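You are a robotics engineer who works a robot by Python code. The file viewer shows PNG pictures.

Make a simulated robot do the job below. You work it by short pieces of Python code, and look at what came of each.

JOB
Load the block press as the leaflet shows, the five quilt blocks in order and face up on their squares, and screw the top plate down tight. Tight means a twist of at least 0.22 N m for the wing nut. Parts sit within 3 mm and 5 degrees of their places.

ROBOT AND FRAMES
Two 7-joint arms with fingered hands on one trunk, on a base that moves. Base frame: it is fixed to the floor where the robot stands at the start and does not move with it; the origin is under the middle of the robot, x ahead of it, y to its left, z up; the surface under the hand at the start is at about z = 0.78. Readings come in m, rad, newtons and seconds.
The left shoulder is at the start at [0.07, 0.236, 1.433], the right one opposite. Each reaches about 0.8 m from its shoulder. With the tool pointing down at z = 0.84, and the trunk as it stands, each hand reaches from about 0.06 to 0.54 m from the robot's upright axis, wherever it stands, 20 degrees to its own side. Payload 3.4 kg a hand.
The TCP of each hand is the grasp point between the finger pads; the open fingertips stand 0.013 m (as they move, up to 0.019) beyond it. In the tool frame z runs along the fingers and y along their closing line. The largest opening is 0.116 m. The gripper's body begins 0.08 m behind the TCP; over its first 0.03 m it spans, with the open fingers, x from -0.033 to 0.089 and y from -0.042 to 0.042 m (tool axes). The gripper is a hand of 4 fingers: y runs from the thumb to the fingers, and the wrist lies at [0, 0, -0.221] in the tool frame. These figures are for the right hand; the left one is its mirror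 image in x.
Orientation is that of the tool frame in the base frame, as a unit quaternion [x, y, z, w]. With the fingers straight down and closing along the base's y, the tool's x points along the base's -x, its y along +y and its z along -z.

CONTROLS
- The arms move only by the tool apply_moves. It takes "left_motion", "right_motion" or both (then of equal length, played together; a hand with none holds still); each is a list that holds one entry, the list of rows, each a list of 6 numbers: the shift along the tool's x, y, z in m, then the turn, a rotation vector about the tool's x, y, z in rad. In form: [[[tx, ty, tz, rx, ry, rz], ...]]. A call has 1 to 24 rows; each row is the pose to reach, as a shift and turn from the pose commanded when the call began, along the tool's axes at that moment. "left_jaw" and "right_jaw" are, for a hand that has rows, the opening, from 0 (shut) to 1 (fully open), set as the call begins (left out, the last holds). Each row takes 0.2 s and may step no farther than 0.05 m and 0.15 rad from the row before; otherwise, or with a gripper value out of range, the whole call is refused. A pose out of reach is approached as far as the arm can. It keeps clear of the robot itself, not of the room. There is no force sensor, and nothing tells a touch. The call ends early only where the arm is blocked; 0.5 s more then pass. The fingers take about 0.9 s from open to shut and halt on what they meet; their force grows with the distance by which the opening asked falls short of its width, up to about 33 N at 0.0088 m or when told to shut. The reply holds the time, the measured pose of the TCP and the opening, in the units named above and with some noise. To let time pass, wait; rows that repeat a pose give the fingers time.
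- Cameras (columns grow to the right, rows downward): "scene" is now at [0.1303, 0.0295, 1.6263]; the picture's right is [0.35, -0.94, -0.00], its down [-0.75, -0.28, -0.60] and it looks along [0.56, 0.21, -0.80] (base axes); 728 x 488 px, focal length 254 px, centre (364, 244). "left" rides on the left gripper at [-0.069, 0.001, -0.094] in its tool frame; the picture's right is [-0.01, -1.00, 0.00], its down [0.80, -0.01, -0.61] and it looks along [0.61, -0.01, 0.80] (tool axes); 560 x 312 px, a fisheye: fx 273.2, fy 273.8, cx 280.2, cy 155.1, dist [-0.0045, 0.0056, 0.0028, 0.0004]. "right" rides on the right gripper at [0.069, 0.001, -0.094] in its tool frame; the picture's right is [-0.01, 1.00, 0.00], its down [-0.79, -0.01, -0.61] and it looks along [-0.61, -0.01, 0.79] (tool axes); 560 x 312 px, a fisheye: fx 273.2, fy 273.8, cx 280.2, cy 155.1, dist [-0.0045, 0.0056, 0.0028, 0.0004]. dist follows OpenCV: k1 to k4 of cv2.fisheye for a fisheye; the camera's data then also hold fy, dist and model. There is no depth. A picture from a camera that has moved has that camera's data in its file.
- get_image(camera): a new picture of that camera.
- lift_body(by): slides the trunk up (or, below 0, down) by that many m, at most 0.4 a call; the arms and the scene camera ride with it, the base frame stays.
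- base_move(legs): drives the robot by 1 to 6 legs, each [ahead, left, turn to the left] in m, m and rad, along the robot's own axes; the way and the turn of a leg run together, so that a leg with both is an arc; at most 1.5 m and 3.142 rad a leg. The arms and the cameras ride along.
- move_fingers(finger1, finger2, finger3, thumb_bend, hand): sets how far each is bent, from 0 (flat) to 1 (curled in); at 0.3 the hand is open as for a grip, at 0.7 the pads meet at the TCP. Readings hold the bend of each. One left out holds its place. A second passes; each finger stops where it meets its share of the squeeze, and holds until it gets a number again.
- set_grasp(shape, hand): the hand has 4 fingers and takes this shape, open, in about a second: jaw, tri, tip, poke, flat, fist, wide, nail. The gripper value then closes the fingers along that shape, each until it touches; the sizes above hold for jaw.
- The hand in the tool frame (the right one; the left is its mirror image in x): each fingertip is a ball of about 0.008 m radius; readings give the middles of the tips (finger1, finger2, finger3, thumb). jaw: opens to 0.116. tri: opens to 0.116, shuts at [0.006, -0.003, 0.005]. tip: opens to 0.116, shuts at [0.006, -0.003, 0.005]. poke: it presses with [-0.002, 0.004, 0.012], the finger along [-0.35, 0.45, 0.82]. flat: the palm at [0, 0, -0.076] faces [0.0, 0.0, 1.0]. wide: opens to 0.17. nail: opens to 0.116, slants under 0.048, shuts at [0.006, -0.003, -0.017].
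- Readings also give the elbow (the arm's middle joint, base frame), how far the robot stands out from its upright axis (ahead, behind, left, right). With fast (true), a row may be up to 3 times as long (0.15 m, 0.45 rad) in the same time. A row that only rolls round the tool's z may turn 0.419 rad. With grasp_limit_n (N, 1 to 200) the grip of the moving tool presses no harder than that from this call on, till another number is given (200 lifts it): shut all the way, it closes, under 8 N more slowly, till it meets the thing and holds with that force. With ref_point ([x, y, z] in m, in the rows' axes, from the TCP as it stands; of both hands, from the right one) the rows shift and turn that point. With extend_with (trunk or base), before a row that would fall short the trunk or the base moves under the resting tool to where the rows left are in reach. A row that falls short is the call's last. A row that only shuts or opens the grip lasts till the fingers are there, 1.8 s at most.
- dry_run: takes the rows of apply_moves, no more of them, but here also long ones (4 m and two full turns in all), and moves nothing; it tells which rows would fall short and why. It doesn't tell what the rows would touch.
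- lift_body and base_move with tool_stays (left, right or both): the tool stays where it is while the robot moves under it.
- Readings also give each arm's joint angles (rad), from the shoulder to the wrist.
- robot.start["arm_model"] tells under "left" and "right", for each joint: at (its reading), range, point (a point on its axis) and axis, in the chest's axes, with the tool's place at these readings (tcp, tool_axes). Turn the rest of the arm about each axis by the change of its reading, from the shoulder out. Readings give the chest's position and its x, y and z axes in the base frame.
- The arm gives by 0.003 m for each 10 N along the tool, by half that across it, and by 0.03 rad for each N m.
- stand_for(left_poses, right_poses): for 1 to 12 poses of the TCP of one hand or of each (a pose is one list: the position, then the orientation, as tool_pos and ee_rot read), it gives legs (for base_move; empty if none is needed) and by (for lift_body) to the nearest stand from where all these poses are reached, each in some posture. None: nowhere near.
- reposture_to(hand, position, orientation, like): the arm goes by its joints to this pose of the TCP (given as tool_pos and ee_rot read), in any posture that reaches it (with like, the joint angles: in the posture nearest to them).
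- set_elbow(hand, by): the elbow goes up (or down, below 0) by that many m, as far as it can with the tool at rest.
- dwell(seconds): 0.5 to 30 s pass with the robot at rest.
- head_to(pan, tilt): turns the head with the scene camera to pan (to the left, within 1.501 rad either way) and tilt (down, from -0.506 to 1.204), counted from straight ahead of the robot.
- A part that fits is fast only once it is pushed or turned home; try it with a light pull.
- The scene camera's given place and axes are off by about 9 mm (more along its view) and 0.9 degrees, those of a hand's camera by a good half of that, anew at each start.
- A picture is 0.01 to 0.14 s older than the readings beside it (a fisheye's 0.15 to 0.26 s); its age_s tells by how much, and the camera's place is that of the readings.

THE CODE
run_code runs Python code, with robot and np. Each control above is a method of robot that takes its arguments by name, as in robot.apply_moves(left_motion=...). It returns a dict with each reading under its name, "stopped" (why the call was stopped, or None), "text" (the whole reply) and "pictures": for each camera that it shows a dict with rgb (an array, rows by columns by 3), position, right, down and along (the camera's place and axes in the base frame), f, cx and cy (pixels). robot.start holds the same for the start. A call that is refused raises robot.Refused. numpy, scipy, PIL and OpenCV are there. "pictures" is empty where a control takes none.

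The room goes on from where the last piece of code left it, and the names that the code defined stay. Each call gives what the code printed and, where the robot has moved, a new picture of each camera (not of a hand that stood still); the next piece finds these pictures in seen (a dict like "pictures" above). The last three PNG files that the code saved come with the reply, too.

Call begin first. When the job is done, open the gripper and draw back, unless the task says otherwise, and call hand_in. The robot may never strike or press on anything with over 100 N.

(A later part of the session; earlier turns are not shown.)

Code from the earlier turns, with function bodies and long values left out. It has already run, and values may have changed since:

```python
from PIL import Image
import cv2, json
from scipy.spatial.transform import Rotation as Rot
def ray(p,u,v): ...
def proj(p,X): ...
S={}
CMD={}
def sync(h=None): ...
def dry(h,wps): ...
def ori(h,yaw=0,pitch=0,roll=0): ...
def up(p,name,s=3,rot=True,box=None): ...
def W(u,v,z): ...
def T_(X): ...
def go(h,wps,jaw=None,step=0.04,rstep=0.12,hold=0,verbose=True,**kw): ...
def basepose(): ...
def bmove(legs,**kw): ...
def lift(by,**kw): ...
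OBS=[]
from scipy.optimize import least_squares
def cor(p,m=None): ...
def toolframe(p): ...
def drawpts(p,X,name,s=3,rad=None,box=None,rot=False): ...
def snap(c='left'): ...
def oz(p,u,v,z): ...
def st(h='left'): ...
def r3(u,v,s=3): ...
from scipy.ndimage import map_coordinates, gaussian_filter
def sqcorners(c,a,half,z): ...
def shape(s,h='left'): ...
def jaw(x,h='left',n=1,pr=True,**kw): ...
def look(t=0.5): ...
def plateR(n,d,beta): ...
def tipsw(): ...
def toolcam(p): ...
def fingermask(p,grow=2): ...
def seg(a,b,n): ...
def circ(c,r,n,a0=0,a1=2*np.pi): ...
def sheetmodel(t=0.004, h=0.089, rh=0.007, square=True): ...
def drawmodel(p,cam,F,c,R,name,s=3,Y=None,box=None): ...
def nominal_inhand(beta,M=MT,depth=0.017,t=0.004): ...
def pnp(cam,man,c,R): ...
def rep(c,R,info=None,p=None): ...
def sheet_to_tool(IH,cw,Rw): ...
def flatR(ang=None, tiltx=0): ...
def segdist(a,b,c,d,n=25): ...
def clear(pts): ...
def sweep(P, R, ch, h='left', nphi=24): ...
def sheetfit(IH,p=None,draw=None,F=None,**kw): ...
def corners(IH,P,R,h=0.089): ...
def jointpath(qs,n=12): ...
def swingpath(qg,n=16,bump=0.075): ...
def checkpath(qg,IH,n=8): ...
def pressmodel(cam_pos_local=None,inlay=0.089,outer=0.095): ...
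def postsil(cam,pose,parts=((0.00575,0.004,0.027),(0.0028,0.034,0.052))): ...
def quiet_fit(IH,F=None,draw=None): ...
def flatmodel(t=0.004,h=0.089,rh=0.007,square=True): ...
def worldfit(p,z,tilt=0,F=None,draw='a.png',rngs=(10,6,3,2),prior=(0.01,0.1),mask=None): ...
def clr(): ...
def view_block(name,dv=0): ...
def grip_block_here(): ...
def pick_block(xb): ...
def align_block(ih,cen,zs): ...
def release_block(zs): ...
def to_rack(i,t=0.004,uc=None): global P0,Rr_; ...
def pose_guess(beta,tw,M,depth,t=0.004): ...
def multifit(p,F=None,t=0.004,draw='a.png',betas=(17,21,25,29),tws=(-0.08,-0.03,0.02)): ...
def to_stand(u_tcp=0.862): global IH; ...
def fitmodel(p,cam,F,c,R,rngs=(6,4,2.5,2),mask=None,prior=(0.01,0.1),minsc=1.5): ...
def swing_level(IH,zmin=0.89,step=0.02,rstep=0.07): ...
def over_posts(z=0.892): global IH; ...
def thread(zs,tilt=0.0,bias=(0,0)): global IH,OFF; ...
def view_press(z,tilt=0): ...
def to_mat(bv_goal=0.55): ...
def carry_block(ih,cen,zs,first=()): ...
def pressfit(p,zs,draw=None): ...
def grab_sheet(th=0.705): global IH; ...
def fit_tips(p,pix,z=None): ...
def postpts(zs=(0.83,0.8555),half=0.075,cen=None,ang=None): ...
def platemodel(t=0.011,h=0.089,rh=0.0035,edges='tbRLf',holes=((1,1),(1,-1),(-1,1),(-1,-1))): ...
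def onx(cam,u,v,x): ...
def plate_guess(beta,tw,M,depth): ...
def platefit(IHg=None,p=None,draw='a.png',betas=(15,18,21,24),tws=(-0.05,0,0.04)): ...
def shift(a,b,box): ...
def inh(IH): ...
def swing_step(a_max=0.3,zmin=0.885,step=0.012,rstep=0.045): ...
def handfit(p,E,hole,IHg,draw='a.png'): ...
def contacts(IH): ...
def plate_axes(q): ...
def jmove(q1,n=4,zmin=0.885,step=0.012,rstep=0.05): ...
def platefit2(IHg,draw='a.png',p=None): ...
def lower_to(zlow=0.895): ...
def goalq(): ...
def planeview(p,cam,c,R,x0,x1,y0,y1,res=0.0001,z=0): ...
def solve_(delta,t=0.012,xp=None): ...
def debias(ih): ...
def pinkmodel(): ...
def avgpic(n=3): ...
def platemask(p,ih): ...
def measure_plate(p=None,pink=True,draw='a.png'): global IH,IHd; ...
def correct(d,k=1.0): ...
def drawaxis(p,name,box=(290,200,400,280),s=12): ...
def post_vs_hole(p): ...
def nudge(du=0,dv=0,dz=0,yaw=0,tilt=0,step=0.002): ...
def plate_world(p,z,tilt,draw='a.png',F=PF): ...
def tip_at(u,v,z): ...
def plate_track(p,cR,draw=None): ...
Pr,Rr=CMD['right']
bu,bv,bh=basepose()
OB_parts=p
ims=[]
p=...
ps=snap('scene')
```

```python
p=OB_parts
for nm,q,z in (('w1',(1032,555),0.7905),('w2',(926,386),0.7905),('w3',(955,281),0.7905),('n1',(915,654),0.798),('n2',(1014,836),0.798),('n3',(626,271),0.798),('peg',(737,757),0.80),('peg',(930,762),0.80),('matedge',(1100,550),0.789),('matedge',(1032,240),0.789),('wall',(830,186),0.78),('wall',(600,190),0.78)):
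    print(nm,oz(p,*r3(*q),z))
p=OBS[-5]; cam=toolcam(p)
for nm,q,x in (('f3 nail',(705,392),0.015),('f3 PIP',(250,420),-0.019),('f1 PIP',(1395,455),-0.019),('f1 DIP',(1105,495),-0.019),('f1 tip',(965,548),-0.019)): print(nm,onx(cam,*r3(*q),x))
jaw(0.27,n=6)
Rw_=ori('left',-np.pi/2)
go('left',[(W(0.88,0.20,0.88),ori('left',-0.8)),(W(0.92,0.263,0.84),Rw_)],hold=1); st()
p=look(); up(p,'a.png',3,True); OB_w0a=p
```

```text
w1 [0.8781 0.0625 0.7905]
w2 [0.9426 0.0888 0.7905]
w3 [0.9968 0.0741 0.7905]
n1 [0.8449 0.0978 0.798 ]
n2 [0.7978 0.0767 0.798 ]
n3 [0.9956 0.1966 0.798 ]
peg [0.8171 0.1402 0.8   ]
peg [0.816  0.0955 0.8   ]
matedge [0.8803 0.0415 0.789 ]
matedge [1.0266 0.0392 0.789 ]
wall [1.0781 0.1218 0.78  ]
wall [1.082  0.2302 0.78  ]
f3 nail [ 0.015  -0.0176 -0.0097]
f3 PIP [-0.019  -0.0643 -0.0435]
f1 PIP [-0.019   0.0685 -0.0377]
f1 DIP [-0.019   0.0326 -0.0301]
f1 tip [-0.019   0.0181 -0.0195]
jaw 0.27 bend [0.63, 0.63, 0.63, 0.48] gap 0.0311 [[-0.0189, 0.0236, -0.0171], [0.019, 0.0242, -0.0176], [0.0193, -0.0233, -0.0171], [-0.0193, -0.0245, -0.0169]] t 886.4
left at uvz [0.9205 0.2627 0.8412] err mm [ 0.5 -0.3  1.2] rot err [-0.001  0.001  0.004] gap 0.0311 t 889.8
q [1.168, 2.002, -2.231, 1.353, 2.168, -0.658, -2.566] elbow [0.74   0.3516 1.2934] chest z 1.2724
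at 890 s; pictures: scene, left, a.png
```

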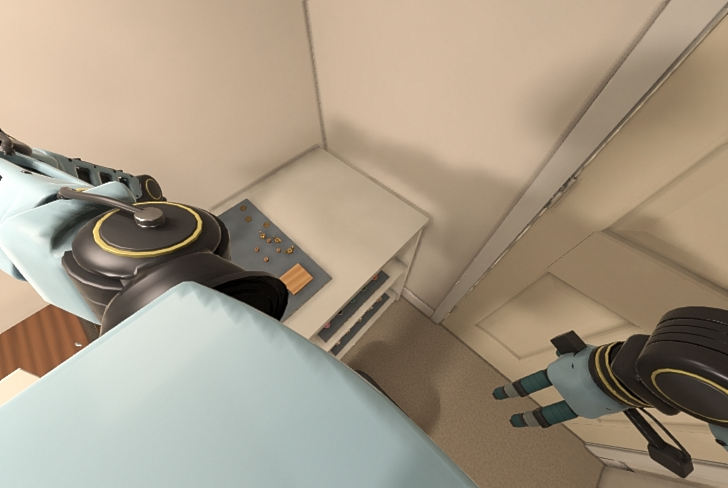

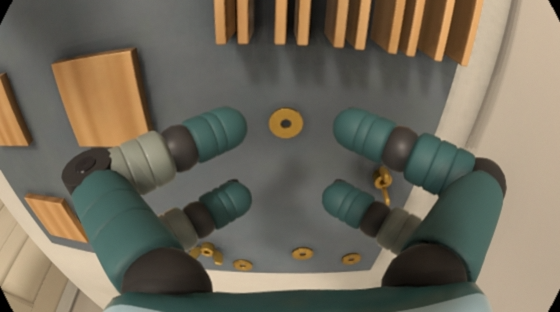

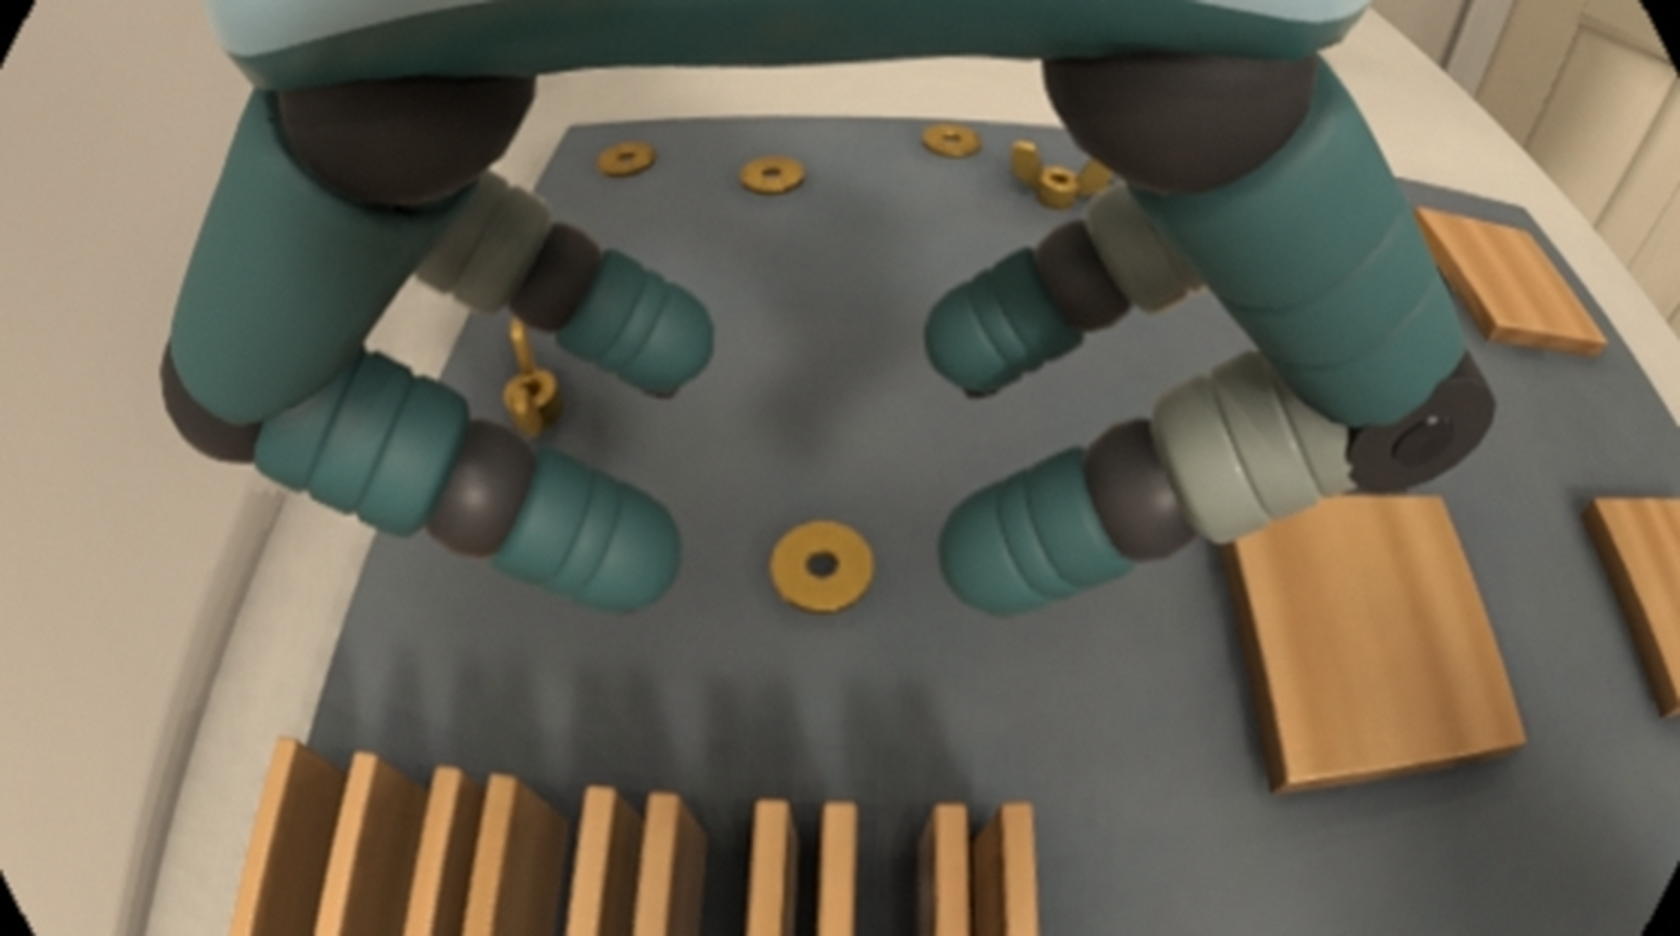

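```python
def tri(obs):
    A=np.zeros((3,3)); b=np.zeros(3); L=[]
    for p,q in obs:
        cam=cor(p); d=ray(cam,*q); d=d/np.linalg.norm(d); o=np.array(cam['position']); M=np.eye(3)-np.outer(d,d); A+=M; b+=M@o; L.append((o,M))
    X=np.linalg.solve(A,b); return T_(X),[round(float(np.linalg.norm(M@(X-o)))*1e3,2) for o,M in L]
for a,b in (((1032,554),(951,138)),((926,386),(772,172)),((955,280),(626,157))):
    print(tri([(OB_parts,r3(*a)),(OB_w0a,r3(*b))]))
def brassness(rgb):
    im=cv2.GaussianBlur(rgb.astype(np.float32),(0,0),0.6); return (im[...,1]-im[...,2])/(im[...,1]+im[...,2]+10)
def washer_edges(p,cam,c,R,ro=0.0105,rng=0.003,mask=None,ri=0.0032):
    B=brassness(p['rgb']); out=[]
    for r0,rg,sg in ((ro,rng,-1),(ri,min(rng,0.002),1)):
        pts=[]
        for a in np.linspace(0,2*np.pi,48,endpoint=False):
            rr=np.arange(r0-rg,r0+rg,0.00005); X=c+R.apply(np.c_[rr*np.cos(a),rr*np.sin(a),0*rr]); px=proj(cam,X).astype(np.float32)
            if mask is not None and mask[px[len(rr)//4:-len(rr)//4,1].round().astype(int),px[len(rr)//4:-len(rr)//4,0].round().astype(int)].any(): continue
            g=cv2.remap(B,px[None,:,0],px[None,:,1],cv2.INTER_CUBIC)[0]; dg=sg*np.gradient(gaussian_filter(g,3)); j=np.argmax(dg)
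            if 2<j<len(rr)-3 and g.max()-g.min()>0.1: pts.append(px[j])
        out.append(np.array(pts).reshape(-1,2))
    return out
def fit_circle_plane(cam,pts,c,R):
    o=np.array(cam['position']); n=R.apply([0,0,1]); X=[]
    for q in pts:
        d=ray(cam,*q); X.append(R.inv().apply(o+d*((c-o)@n)/(d@n)-c)[:2])
    X=np.array(X); s=least_squares(lambda x:(np.linalg.norm(X-x[:2],axis=1)-x[2])/1e-4,[*X.mean(0),0.008],loss='soft_l1',x_scale=1e-3)
    return c+R.apply([*s.x[:2],0]),s.x[2],np.median(np.abs(s.fun))*0.1
def washer_world(p,uv,z,draw=None):
    cam=cor(p); c=W(uv[0],uv[1],z); R=flatR(0)
    for rg in (0.005,0.002):
        eo,ei=washer_edges(p,cam,c,R,rng=rg,mask=fingermask_teal(p)); c,ro,e=fit_circle_plane(cam,eo,c,R)
    ci,ri,e2=fit_circle_plane(cam,ei,c,R) if len(ei)>8 else (c,0,0)
    print('washer',T_(c),'OD',round(ro*2e3,2),'hole',T_(ci),'ID',round(ri*2e3,2),len(eo),len(ei),round(e,2),round(e2,2))
    return T_(c),ro
def fingermask_teal(p,grow=1):
    im=cv2.GaussianBlur(p['rgb'],(3,3),0).astype(float); r,g,b=im[...,0],im[...,1],im[...,2]
    m=cv2.morphologyEx((g>r*1.18).astype(np.uint8),cv2.MORPH_OPEN,np.ones((3,3),np.uint8))
    return cv2.dilate(m,np.ones((2*grow+1,2*grow+1),np.uint8))
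for z in (0.7895,0.7905,0.7915): washer_world(OB_w0a,(0.920,0.244),z)
up(OB_w0a,'a.png',16,True,box=(260,100,312,148))
```

```text
(array([0.8785, 0.0624, 0.7906]), [0.17, 0.17])
(array([0.9427, 0.0887, 0.7907]), [0.2, 0.2])
(array([0.998 , 0.0739, 0.7904]), [0.26, 0.26])
washer [0.9213 0.2428 0.7895] OD 22.77 hole [0.9213 0.2425 0.7895] ID 4.63 48 48 0.15 0.08
washer [0.9213 0.2435 0.7905] OD 22.66 hole [0.9212 0.2431 0.7905] ID 4.59 48 48 0.15 0.1
washer [0.9212 0.2441 0.7915] OD 22.5 hole [0.9212 0.2437 0.7915] ID 4.57 48 48 0.14 0.09
at 890 s; pictures: a.png
```

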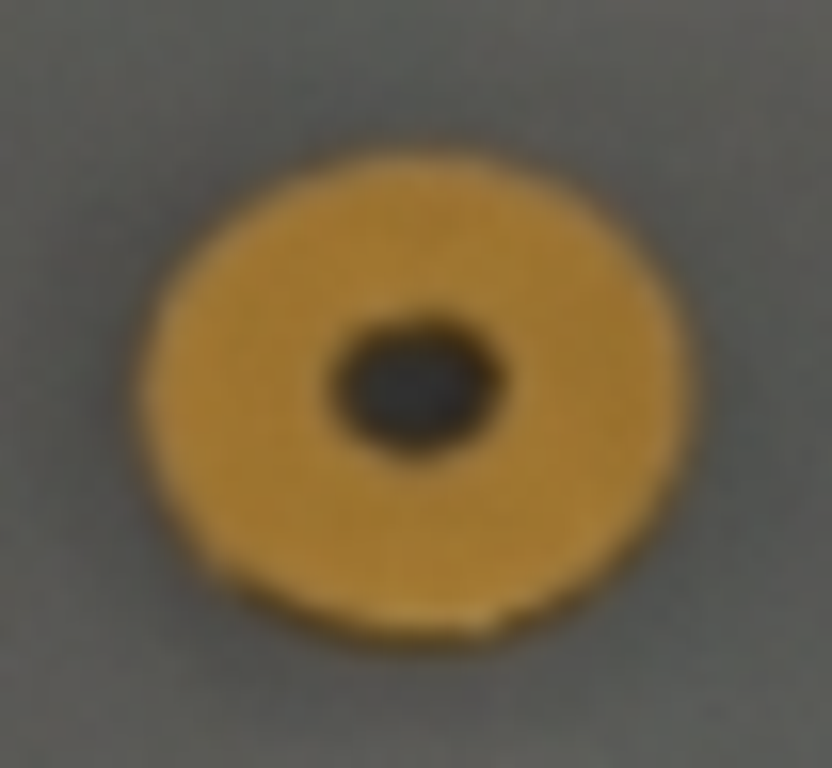

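```python
def brassness(rgb):
    im=cv2.GaussianBlur(rgb.astype(np.float32),(0,0),0.6); return (im[...,0]-im[...,2])/200
cw,ro=washer_world(OB_w0a,(0.921,0.2435),0.7906)
ZM=0.789; XF=0.019
def nailpose(uv,zt,R,y=0.0):
    # far pair's lowest point at height zt
    return W(uv[0],uv[1],zt)-R.apply([XF,y,-0.0098])
jaw(0.19,n=6)
go('left',[(nailpose(cw,ZM+0.02,Rw_),Rw_),(nailpose(cw,ZM+0.006,Rw_),Rw_,0.004)],hold=1)
def washer_tool(p,zg,draw=None,xy=(XF,0),rngs=(0.006,0.002)):
    # washer in the tool frame, level, at tool depth zg
    cam=toolcam(p); c=np.array([xy[0],xy[1],zg]); R=Rot.identity(); mk=fingermask_teal(p)
    for rg in rngs:
        eo,ei=washer_edges(p,cam,c,R,rng=rg,mask=mk); c,ro,e=fit_circle_plane(cam,eo,c,R)
    ci,ri,e2=fit_circle_plane(cam,ei,c,R) if len(ei)>8 else (c,0,0)
    print('  in tool mm',np.round(c*1e3,1),'OD',round(ro*2e3,2),'hole',np.round(ci[:2]*1e3,1),'ID',round(ri*2e3,2),len(eo),len(ei),round(e,2),round(e2,2))
    return c,ro,ci
p=look(); Pt,Rt=toolframe(p); c,ro,ci=washer_tool(p,Pt[2]-0.7906); PREF=p
up(p,'a.png',6,True,box=(190,90,390,230))
```

```text
washer [0.9214 0.2432 0.7906] OD 22.07 hole [0.9212 0.2432 0.7906] ID 6.13 48 48 0.13 0.13
jaw 0.19 bend [0.68, 0.67, 0.68, 0.48] gap 0.0223 [[-0.0196, 0.0191, -0.0181], [0.0194, 0.0188, -0.0178], [0.0189, -0.0192, -0.0178], [-0.0197, -0.0184, -0.018]] t 892.1
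left at uvz [0.9222 0.2621 0.7852] err mm [ 0.8 -0.1  0. ] rot err [-0.001  0.001  0.006] gap 0.0223 t 893.9
  in tool mm [20.   0.8 -5.5] OD 22.39 hole [20.   0.7] ID 6.21 48 48 0.16 0.12
at 894 s; pictures: scene, left, a.png
```

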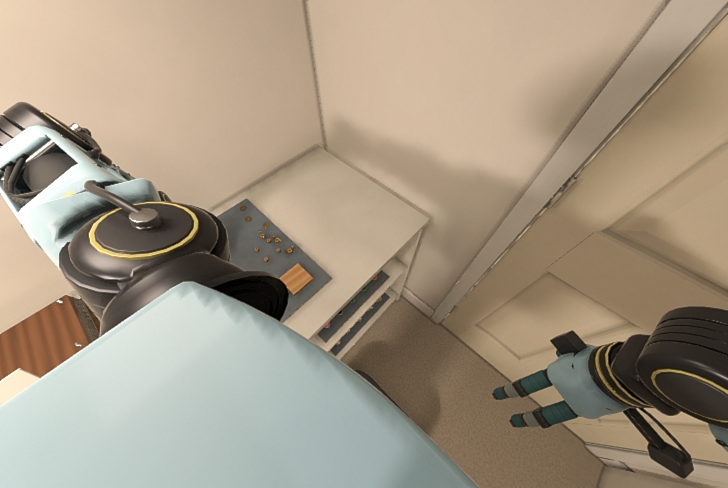

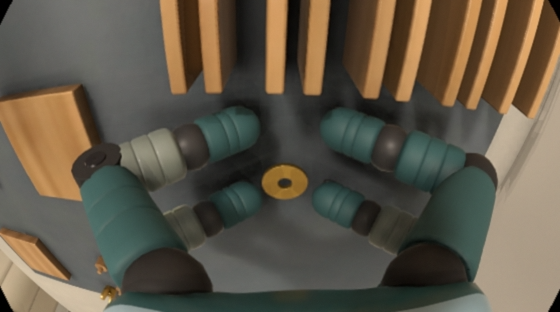

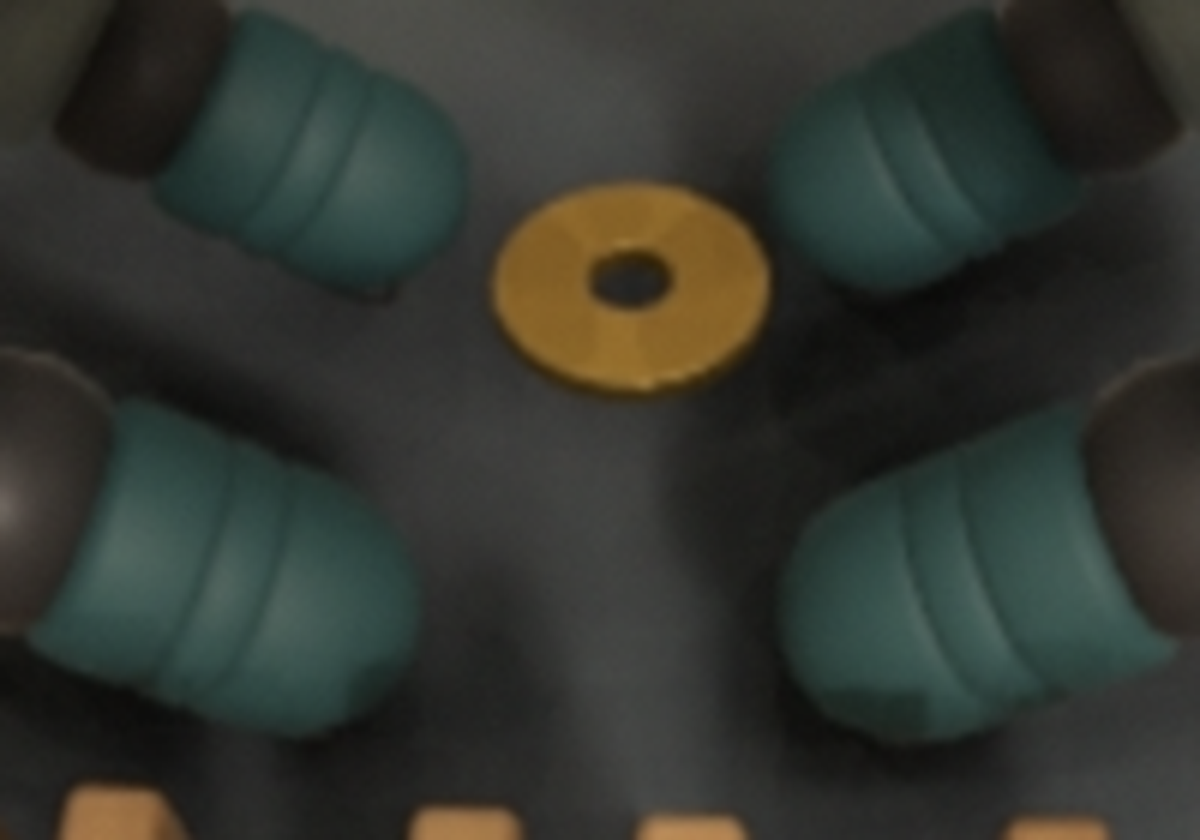

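```python
def tealness(rgb):
    im=cv2.GaussianBlur(rgb.astype(np.float32),(0,0),0.8); return np.clip((im[...,1]-im[...,0])/(im[...,1]+im[...,0]+20),0,0.18)
def tipshift(p0,p1):
    out=[]
    a,b=tealness(p0['rgb']),tealness(p1['rgb'])
    for box in ((222,100,268,160),(210,174,268,230),(306,174,360,230),(314,100,365,160)):
        try: out.append(np.round(shift(a,b,box),1).tolist())
        except Exception as e: out.append(None)
    return out
cw2=cw[:2]+np.array([-0.0005,-0.0007])
for zt in (0.003,0.0015,0.0,-0.001):
    go('left',[(nailpose(cw2,ZM+zt,Rw_),Rw_,0.0015)],hold=1,verbose=False)
    p=look(); Pt,Rt=toolframe(p); print(zt,round(Pt[2]+0.0098-ZM,4),tipshift(PREF,p),S['left_bend'],S['left_finger_gap']); c,ro,ci=washer_tool(p,Pt[2]-0.7906)
print(S['left_fingertips'])
up(p,'a.png',6,True,box=(190,90,390,230))
```

```text
0.003 0.0027 [[0.0, 0.10000000149011612], [-0.0, -0.10000000149011612], [-0.10000000149011612, -0.0], [0.20000000298023224, 0.30000001192092896]] [0.68, 0.67, 0.68, 0.48] 0.0223
  in tool mm [18.5 -0.2 -8.7] OD 22.35 hole [18.4 -0.2] ID 6.18 48 48 0.14 0.09
0.0015 0.001 [[-0.10000000149011612, 0.10000000149011612], [-0.10000000149011612, -0.0], [0.0, -0.10000000149011612], [0.10000000149011612, 0.20000000298023224]] [0.68, 0.67, 0.68, 0.48] 0.0223
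  in tool mm [ 18.3   0.2 -10.4] OD 22.2 hole [18.4  0.3] ID 6.2 48 48 0.15 0.11
0.0 0.0 [[-0.20000000298023224, 0.30000001192092896], [-0.10000000149011612, -0.10000000149011612], [-0.10000000149011612, 0.10000000149011612], [0.10000000149011612, 0.30000001192092896]] [0.68, 0.67, 0.68, 0.48] 0.0224
  in tool mm [ 17.8   0.5 -11.4] OD 22.22 hole [17.7  0.3] ID 6.11 45 48 0.1 0.09
-0.001 0.0003 [[-0.20000000298023224, 0.30000001192092896], [-0.10000000149011612, -0.10000000149011612], [0.6000000238418579, -0.10000000149011612], [0.20000000298023224, 0.30000001192092896]] [0.68, 0.67, 0.68, 0.48] 0.0224
  in tool mm [ 18.7   0.4 -11.1] OD 22.32 hole [18.6  0.4] ID 6.2 48 48 0.11 0.11
[[-0.0196, 0.0191, -0.0181], [0.0194, 0.0188, -0.0178], [0.0189, -0.0192, -0.0178], [-0.0197, -0.0184, -0.018]]
at 900 s; pictures: scene, left, a.png
```

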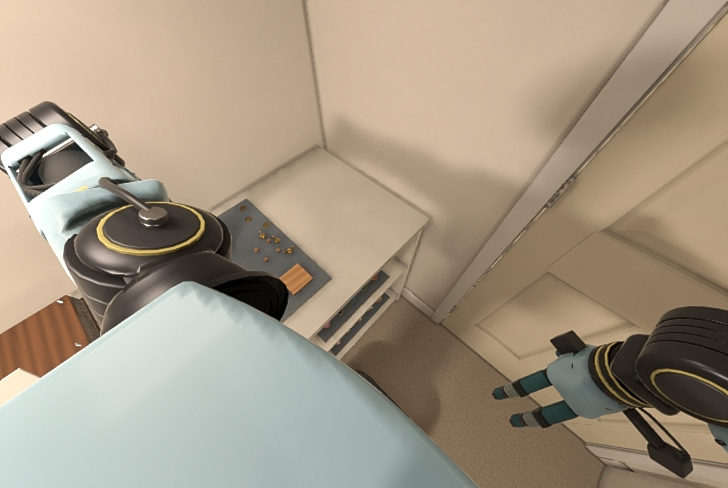

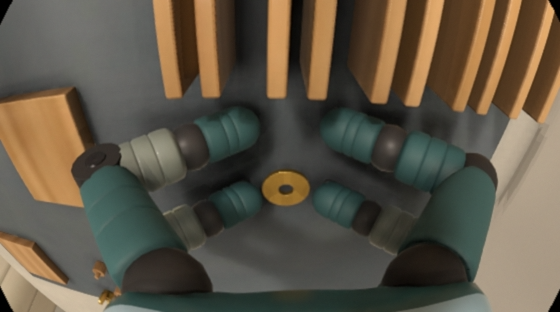

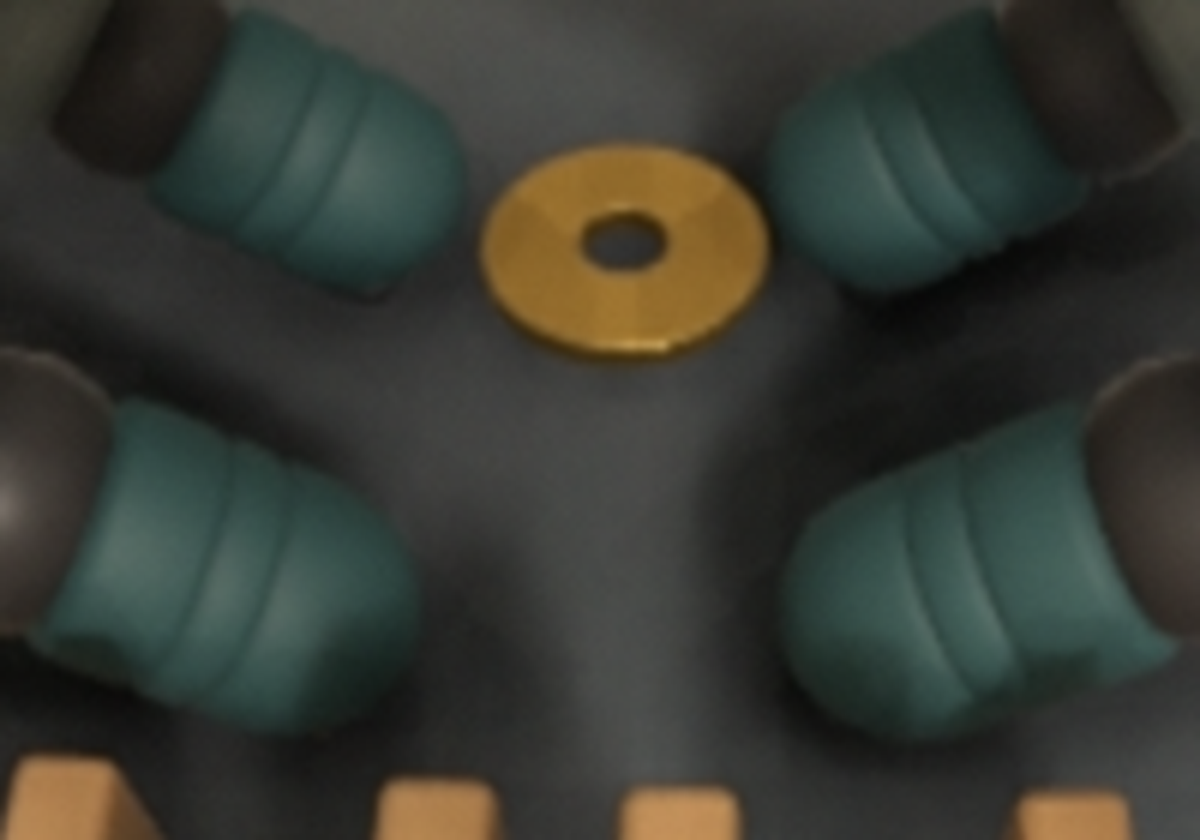

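```python
jaw(0.0,n=1,grasp_limit_n=5)
p=look(); ims=[p['rgb'][90:230,190:390][::-1,::-1]]; print(S['left_bend'],S['left_fingertips'],S['left_finger_gap'],T_(S['left_tool_pos']))
go('left',[(CMD['left'][0]+W(0,0,0.008),None,0.008)],hold=1)
p=look(); ims.append(p['rgb'][90:230,190:390][::-1,::-1]); print(S['left_bend'],S['left_fingertips'],S['left_finger_gap'])
Image.fromarray(cv2.resize(np.hstack(ims),None,fx=4.2,fy=4.2,interpolation=cv2.INTER_CUBIC)).save('a.png')
```

```text
jaw 0.0 bend [0.74, 0.72, 0.72, 0.53] gap 0.0046 [[-0.0187, 0.0085, -0.018], [0.0181, 0.0141, -0.0176], [0.0194, -0.0148, -0.0178], [-0.0182, -0.0076, -0.0172]] t 900.5
[0.76, 0.72, 0.72, 0.55] [[-0.0186, 0.0073, -0.0177], [0.0193, 0.0139, -0.0177], [0.0192, -0.0127, -0.0176], [-0.0193, -0.0059, -0.0175]] 0.0022 [0.9196 0.2604 0.7795]
left at uvz [0.9211 0.2616 0.785 ] err mm [ 0.2  0.1 -1.2] rot err [0.    0.    0.006] gap 0.0016 t 902.0
[0.76, 0.72, 0.72, 0.55] [[-0.0186, 0.0073, -0.0177], [0.0193, 0.0139, -0.0177], [0.0192, -0.0127, -0.0176], [-0.0193, -0.0059, -0.0175]] 0.0016
at 902 s; pictures: scene, left, a.png
```

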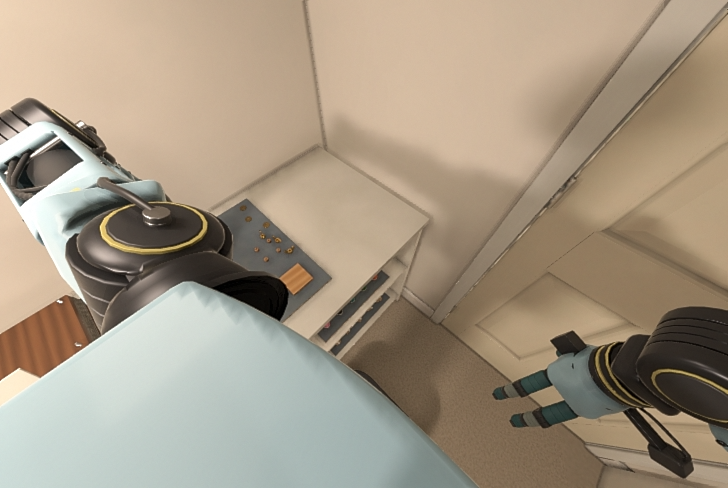

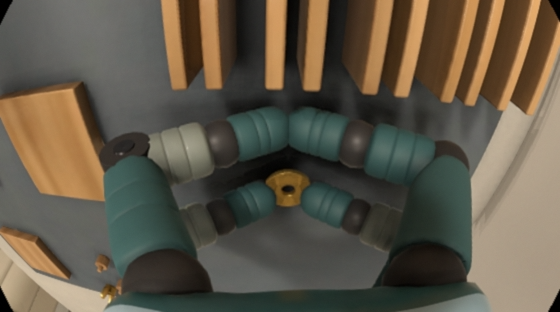

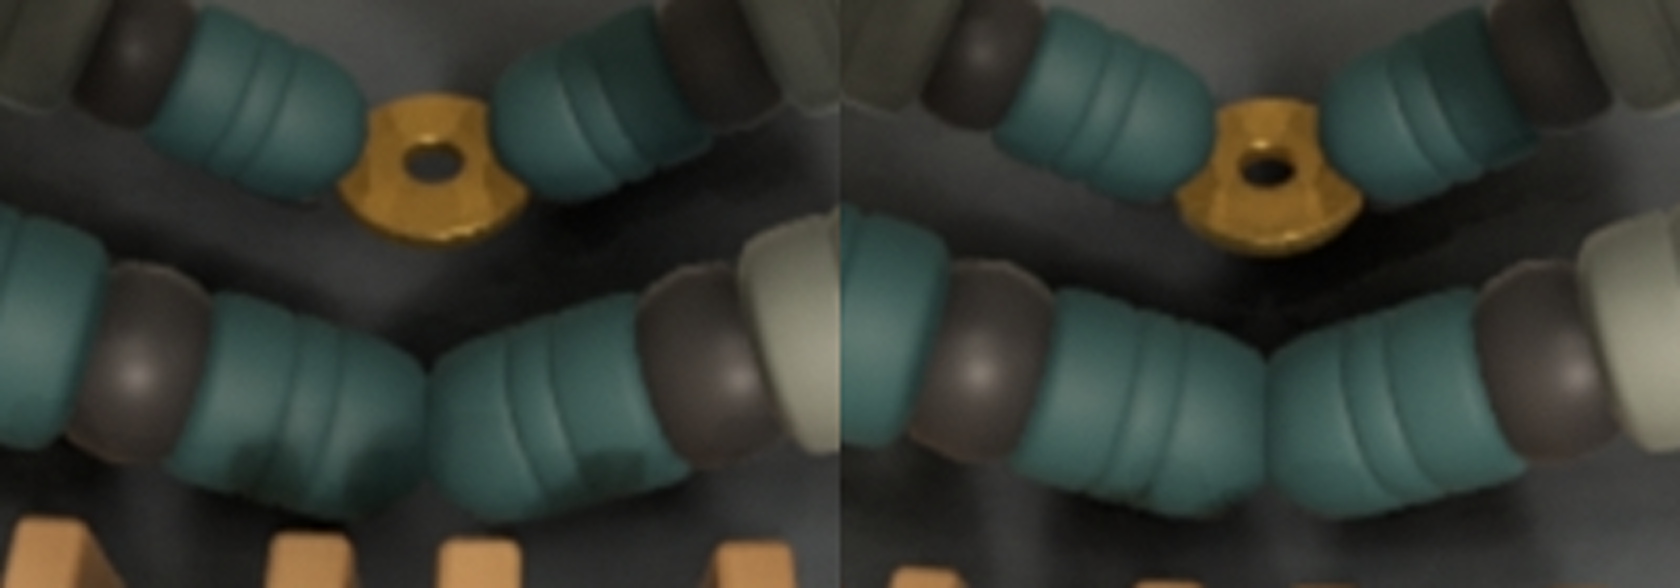

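```python
pA=OBS[-1]
go('left',[(CMD['left'][0]+W(0,0,0.016),None,0.008)],hold=1)
pB=look(2.0)
def washer_inhand(p,g=None,draw=None):
    cam=toolcam(p); c,R=g if g is not None else (np.array([0.0185,0,-0.011]),Rot.identity()); mk=fingermask_teal(p,2)
    for rg in (0.003,0.0015):
        eo,ei=washer_edges(p,cam,c,R,rng=rg,mask=mk)
        o=np.array(cam['position'])
        def f(x):
            cc=c+x[:3]; RR=Rot.from_rotvec([x[3],x[4],0])*R; n=RR.apply([0,0,1]); r=[]
            for pts,rad in ((eo,0.01112),(ei,0.0031)):
                D=np.array([ray(cam,*q) for q in pts]); X=o+D*(((cc-o)@n)/(D@n))[:,None]; r+=list((np.linalg.norm(X-cc,axis=1)-rad)/1.2e-4)
            return np.r_[r,(cc[2]+0.011)/0.0007,x[3]/0.05,x[4]/0.2]
        s=least_squares(f,np.zeros(5),loss='soft_l1',x_scale=1e-3); c=c+s.x[:3]; R=Rot.from_rotvec([s.x[3],s.x[4],0])*R
    print('  washer in hand mm',np.round(c*1e3,2),'tilt',np.round(R.as_rotvec()[:2],3),len(eo),len(ei),round(float(np.median(np.abs(s.fun)))*0.12,2))
    if draw: drawmodel(p,cam,[('edge',)+circ((0,0,0),0.0111,40),('edge',)+circ((0,0,0),0.0031,16)],c,R,draw,s=14,Y=np.vstack([eo,ei]),box=(245,155,330,220))
    return c,R
WH=washer_inhand(pA); WH=washer_inhand(pB,draw='a.png'); print(S['left_bend'],S['left_fingertips'])
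```

```text
left at uvz [0.922  0.2623 0.8023] err mm [1.1 0.8 0.1] rot err [0.    0.    0.006] gap 0.0016 t 903.5
  washer in hand mm [24.01 -1.02 -5.59] tilt [0.029 0.115] 26 48 0.39
  washer in hand mm [ 19.28  -0.59 -10.55] tilt [0.017 0.07 ] 24 48 0.2
[0.76, 0.72, 0.72, 0.55] [[-0.0186, 0.0073, -0.0177], [0.0193, 0.0139, -0.0177], [0.0192, -0.0127, -0.0176], [-0.0193, -0.0059, -0.0175]]
at 905 s; pictures: scene, left, a.png
```

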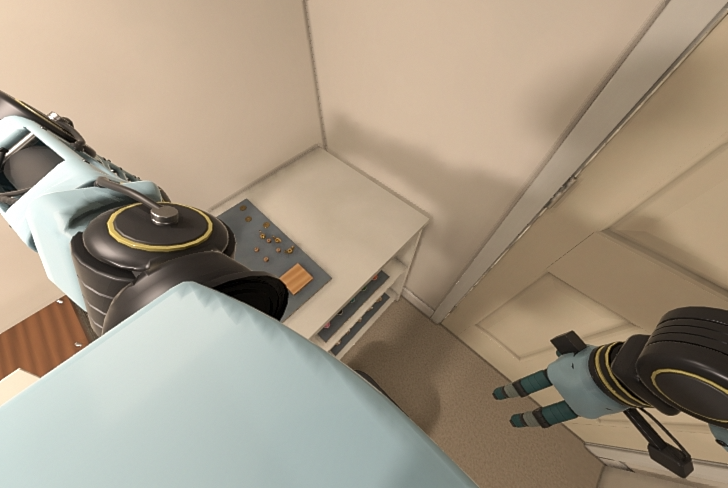

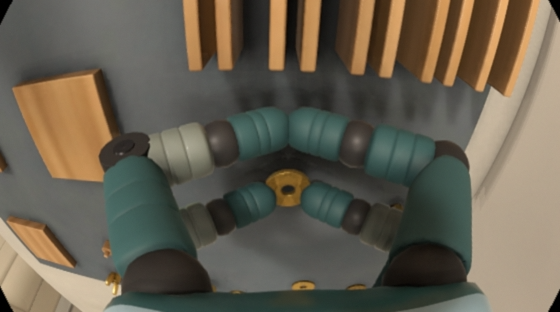

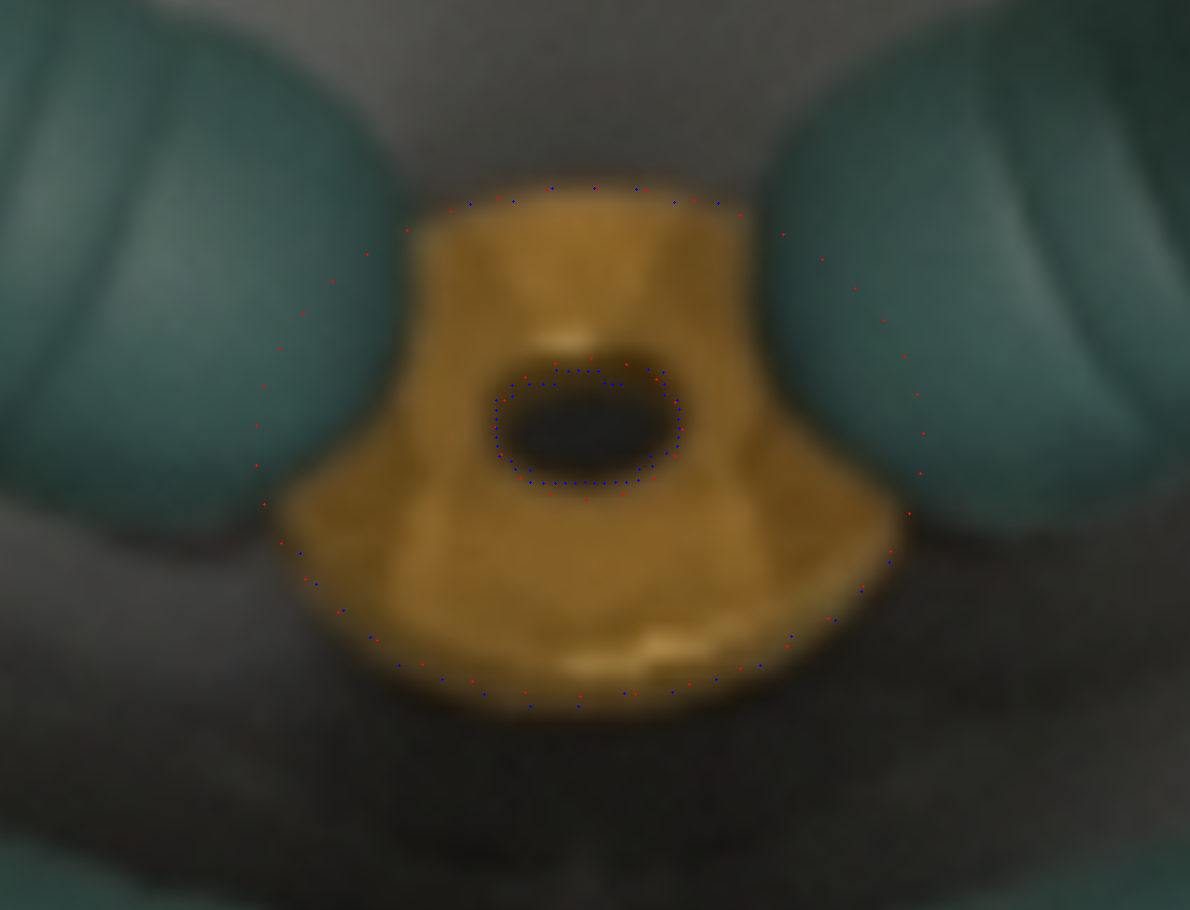

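```python
def hole_px(p,guess=(287.4,189.5)):
    # centre of the bright ring's inner edge, by its left/right and near rims
    return guess
def carry_to(bv_goal,yaw=0,uvz=(0.90,None,0.91),zc=1.27):
    bu,bv,bh=basepose(); P=T_(CMD['left'][0])
    go('left',[(W(P[0],P[1],0.86),None,0.012),(W(uvz[0],bv-0.075,uvz[2]),ori('left',yaw),0.02)],rstep=0.1,hold=1,verbose=False)
    if abs(S['chest position'][2]-zc)>0.012: lift(zc-S['chest position'][2],tool_stays='left')
    st()
    bu,bv,bh=basepose(); bmove([[bv-bv_goal,0.254-bu,-1.582-bh]])
    bu,bv,bh=basepose()
    if abs(bu-0.254)>0.003 or abs(bv-bv_goal)>0.012: bmove([[bv-bv_goal,0.254-bu,-1.582-bh]])
    print('tool',T_(S['left_tool_pos']),'leaflet',clr())
carry_to(0.66)
go('left',[(W(0.90,0.644,0.91),ori('left',0),0.02)],hold=1); st(); print(clr())
p=look(); OB_top=p; up(p,'a.png',3,True)
```

```text
q [0.51, 2.14, -1.784, 1.616, 2.508, -0.567, -1.124] elbow [0.7271 0.3231 1.376 ] chest z 1.2696
NOTE stopped in leg 1: the robot was blocked (the scanner: something stands in the base's way); the commanded pose is now the measured one ["stopped in leg 1: the robot was blocked (the scanner: something stands in the base's way); the commanded pose is now the measured one"]
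base u,v,h [ 0.2559  0.6491 -1.583 ] t 916.9
tool [0.9118 0.5747 0.911 ] leaflet 0.223
left at uvz [0.9004 0.6442 0.9081] err mm [ 0.4  0.2 -1.9] rot err [-0.006 -0.    -0.001] gap 0.0016 t 918.4
q [0.714, 2.25, -2.023, 1.644, 2.477, -0.559, -1.267] elbow [0.7233 0.6844 1.3745] chest z 1.2703
0.212
at 919 s; pictures: scene, right, left, a.png
```

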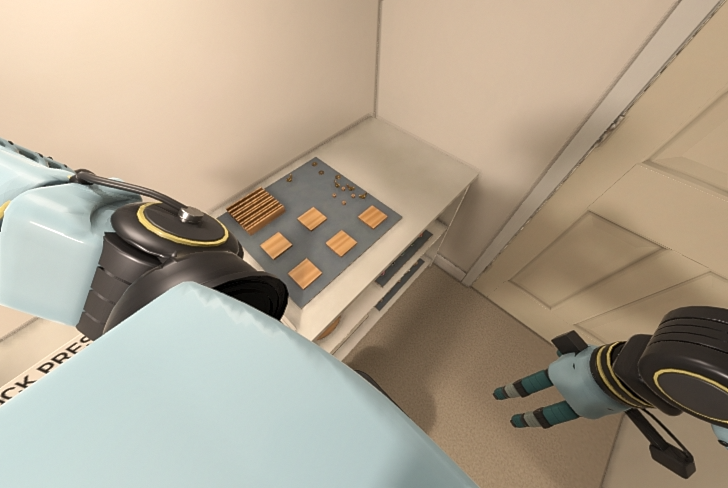

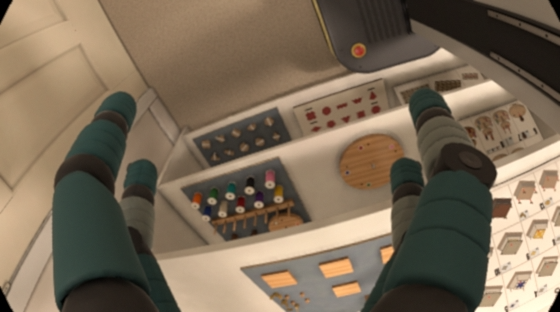

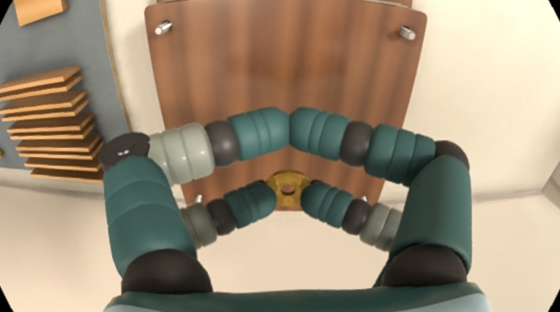

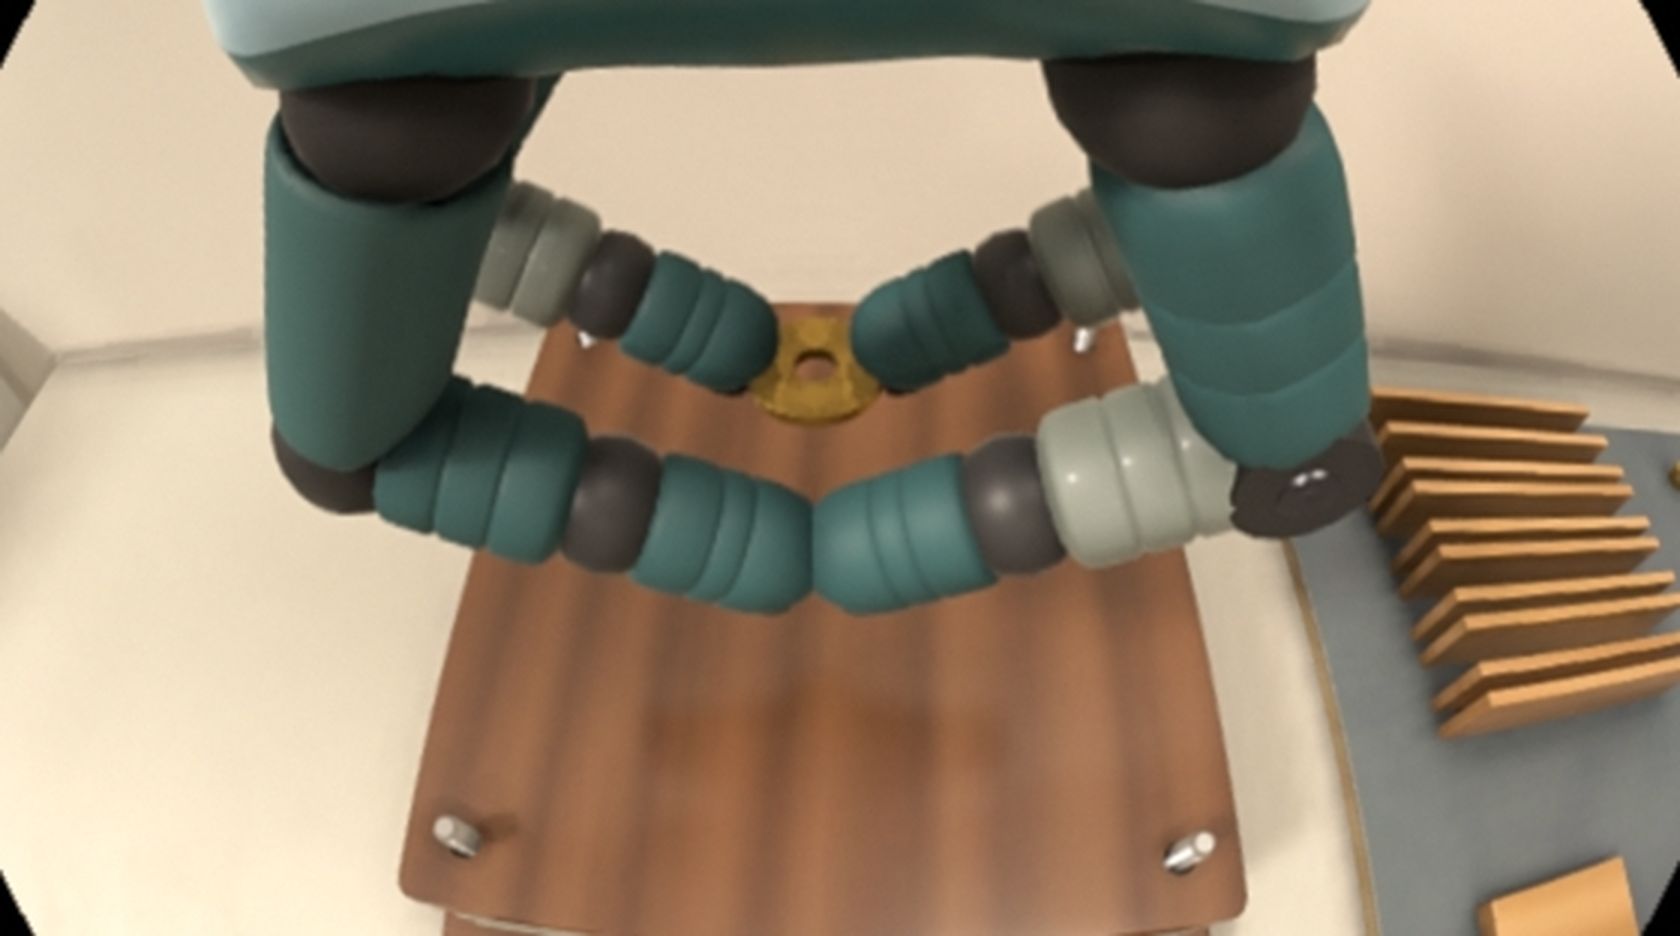

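```python
a=oz(p,*r3(446,828),0.8555); b=oz(p,*r3(1204,843),0.8555); print(a,b,np.linalg.norm(a-b))
ang=np.arctan2(-(a[0]-b[0]),a[1]-b[1]); cen=(a[:2]+b[:2])/2+0.075*np.array([np.cos(ang),np.sin(ang)]); print(cen,ang)
PCEN=np.array([0.9329,0.6442]); PANG=-0.009
def posts(): return np.array(sqcorners(PCEN,PANG,0.075,0))[:,:2]
print(posts())
ZT=0.8555; WHO=np.array([0.0187,-0.0006,-0.0095])   # middle of the washer's underside in the tool frame
def washerpose(uv,D,R): return W(uv[0],uv[1],ZT+D)-R.apply(WHO)
R0_=ori('left',0); tgt=posts()[1].copy()
print(dry('left',[(washerpose(tgt,0.03,R0_),R0_),(washerpose(tgt,-0.011,R0_),R0_)])['text'][:100])
go('left',[(washerpose(tgt,0.04,R0_),R0_,0.02),(washerpose(tgt,0.017,R0_),R0_,0.006)],hold=1); st(); print(clr())
p=look(); drawpts(p,np.array([W(*tgt,z) for z in (0.8555,0.843)]),'a.png',s=12,rad=2,box=(225,135,350,220),rot=True)
```

```text
[0.8582 0.7185 0.8555] [0.8571 0.5687 0.8555] 0.14981317167317923
[0.9327 0.643 ] -0.007611337296069894
[[1.0086 0.7185]
 [1.0072 0.5685]
 [0.8572 0.5699]
 [0.8586 0.7199]]
every row is in reach
left fingertips at the last pose, as now bent (base frame): [[1.015, 0.475, 0.851], [1.053, 0.465, 0.851], [1.055, 0.491, 0.851], [1.016, 0.487, 0.851]]
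every row is in reach
left fingertips at the last pose, as now bent (base frame): [[1.015, 0.475, 0.
left at uvz [0.9873 0.5688 0.862 ] err mm [-1.2  0.9 -1. ] rot err [0.004 0.    0.001] gap 0.0016 t 921.9
q [0.895, 1.827, -2.105, 1.052, 2.588, -0.768, -1.279] elbow [0.767  0.622  1.2871] chest z 1.2681
0.223
at 922 s; pictures: scene, left, a.png
```

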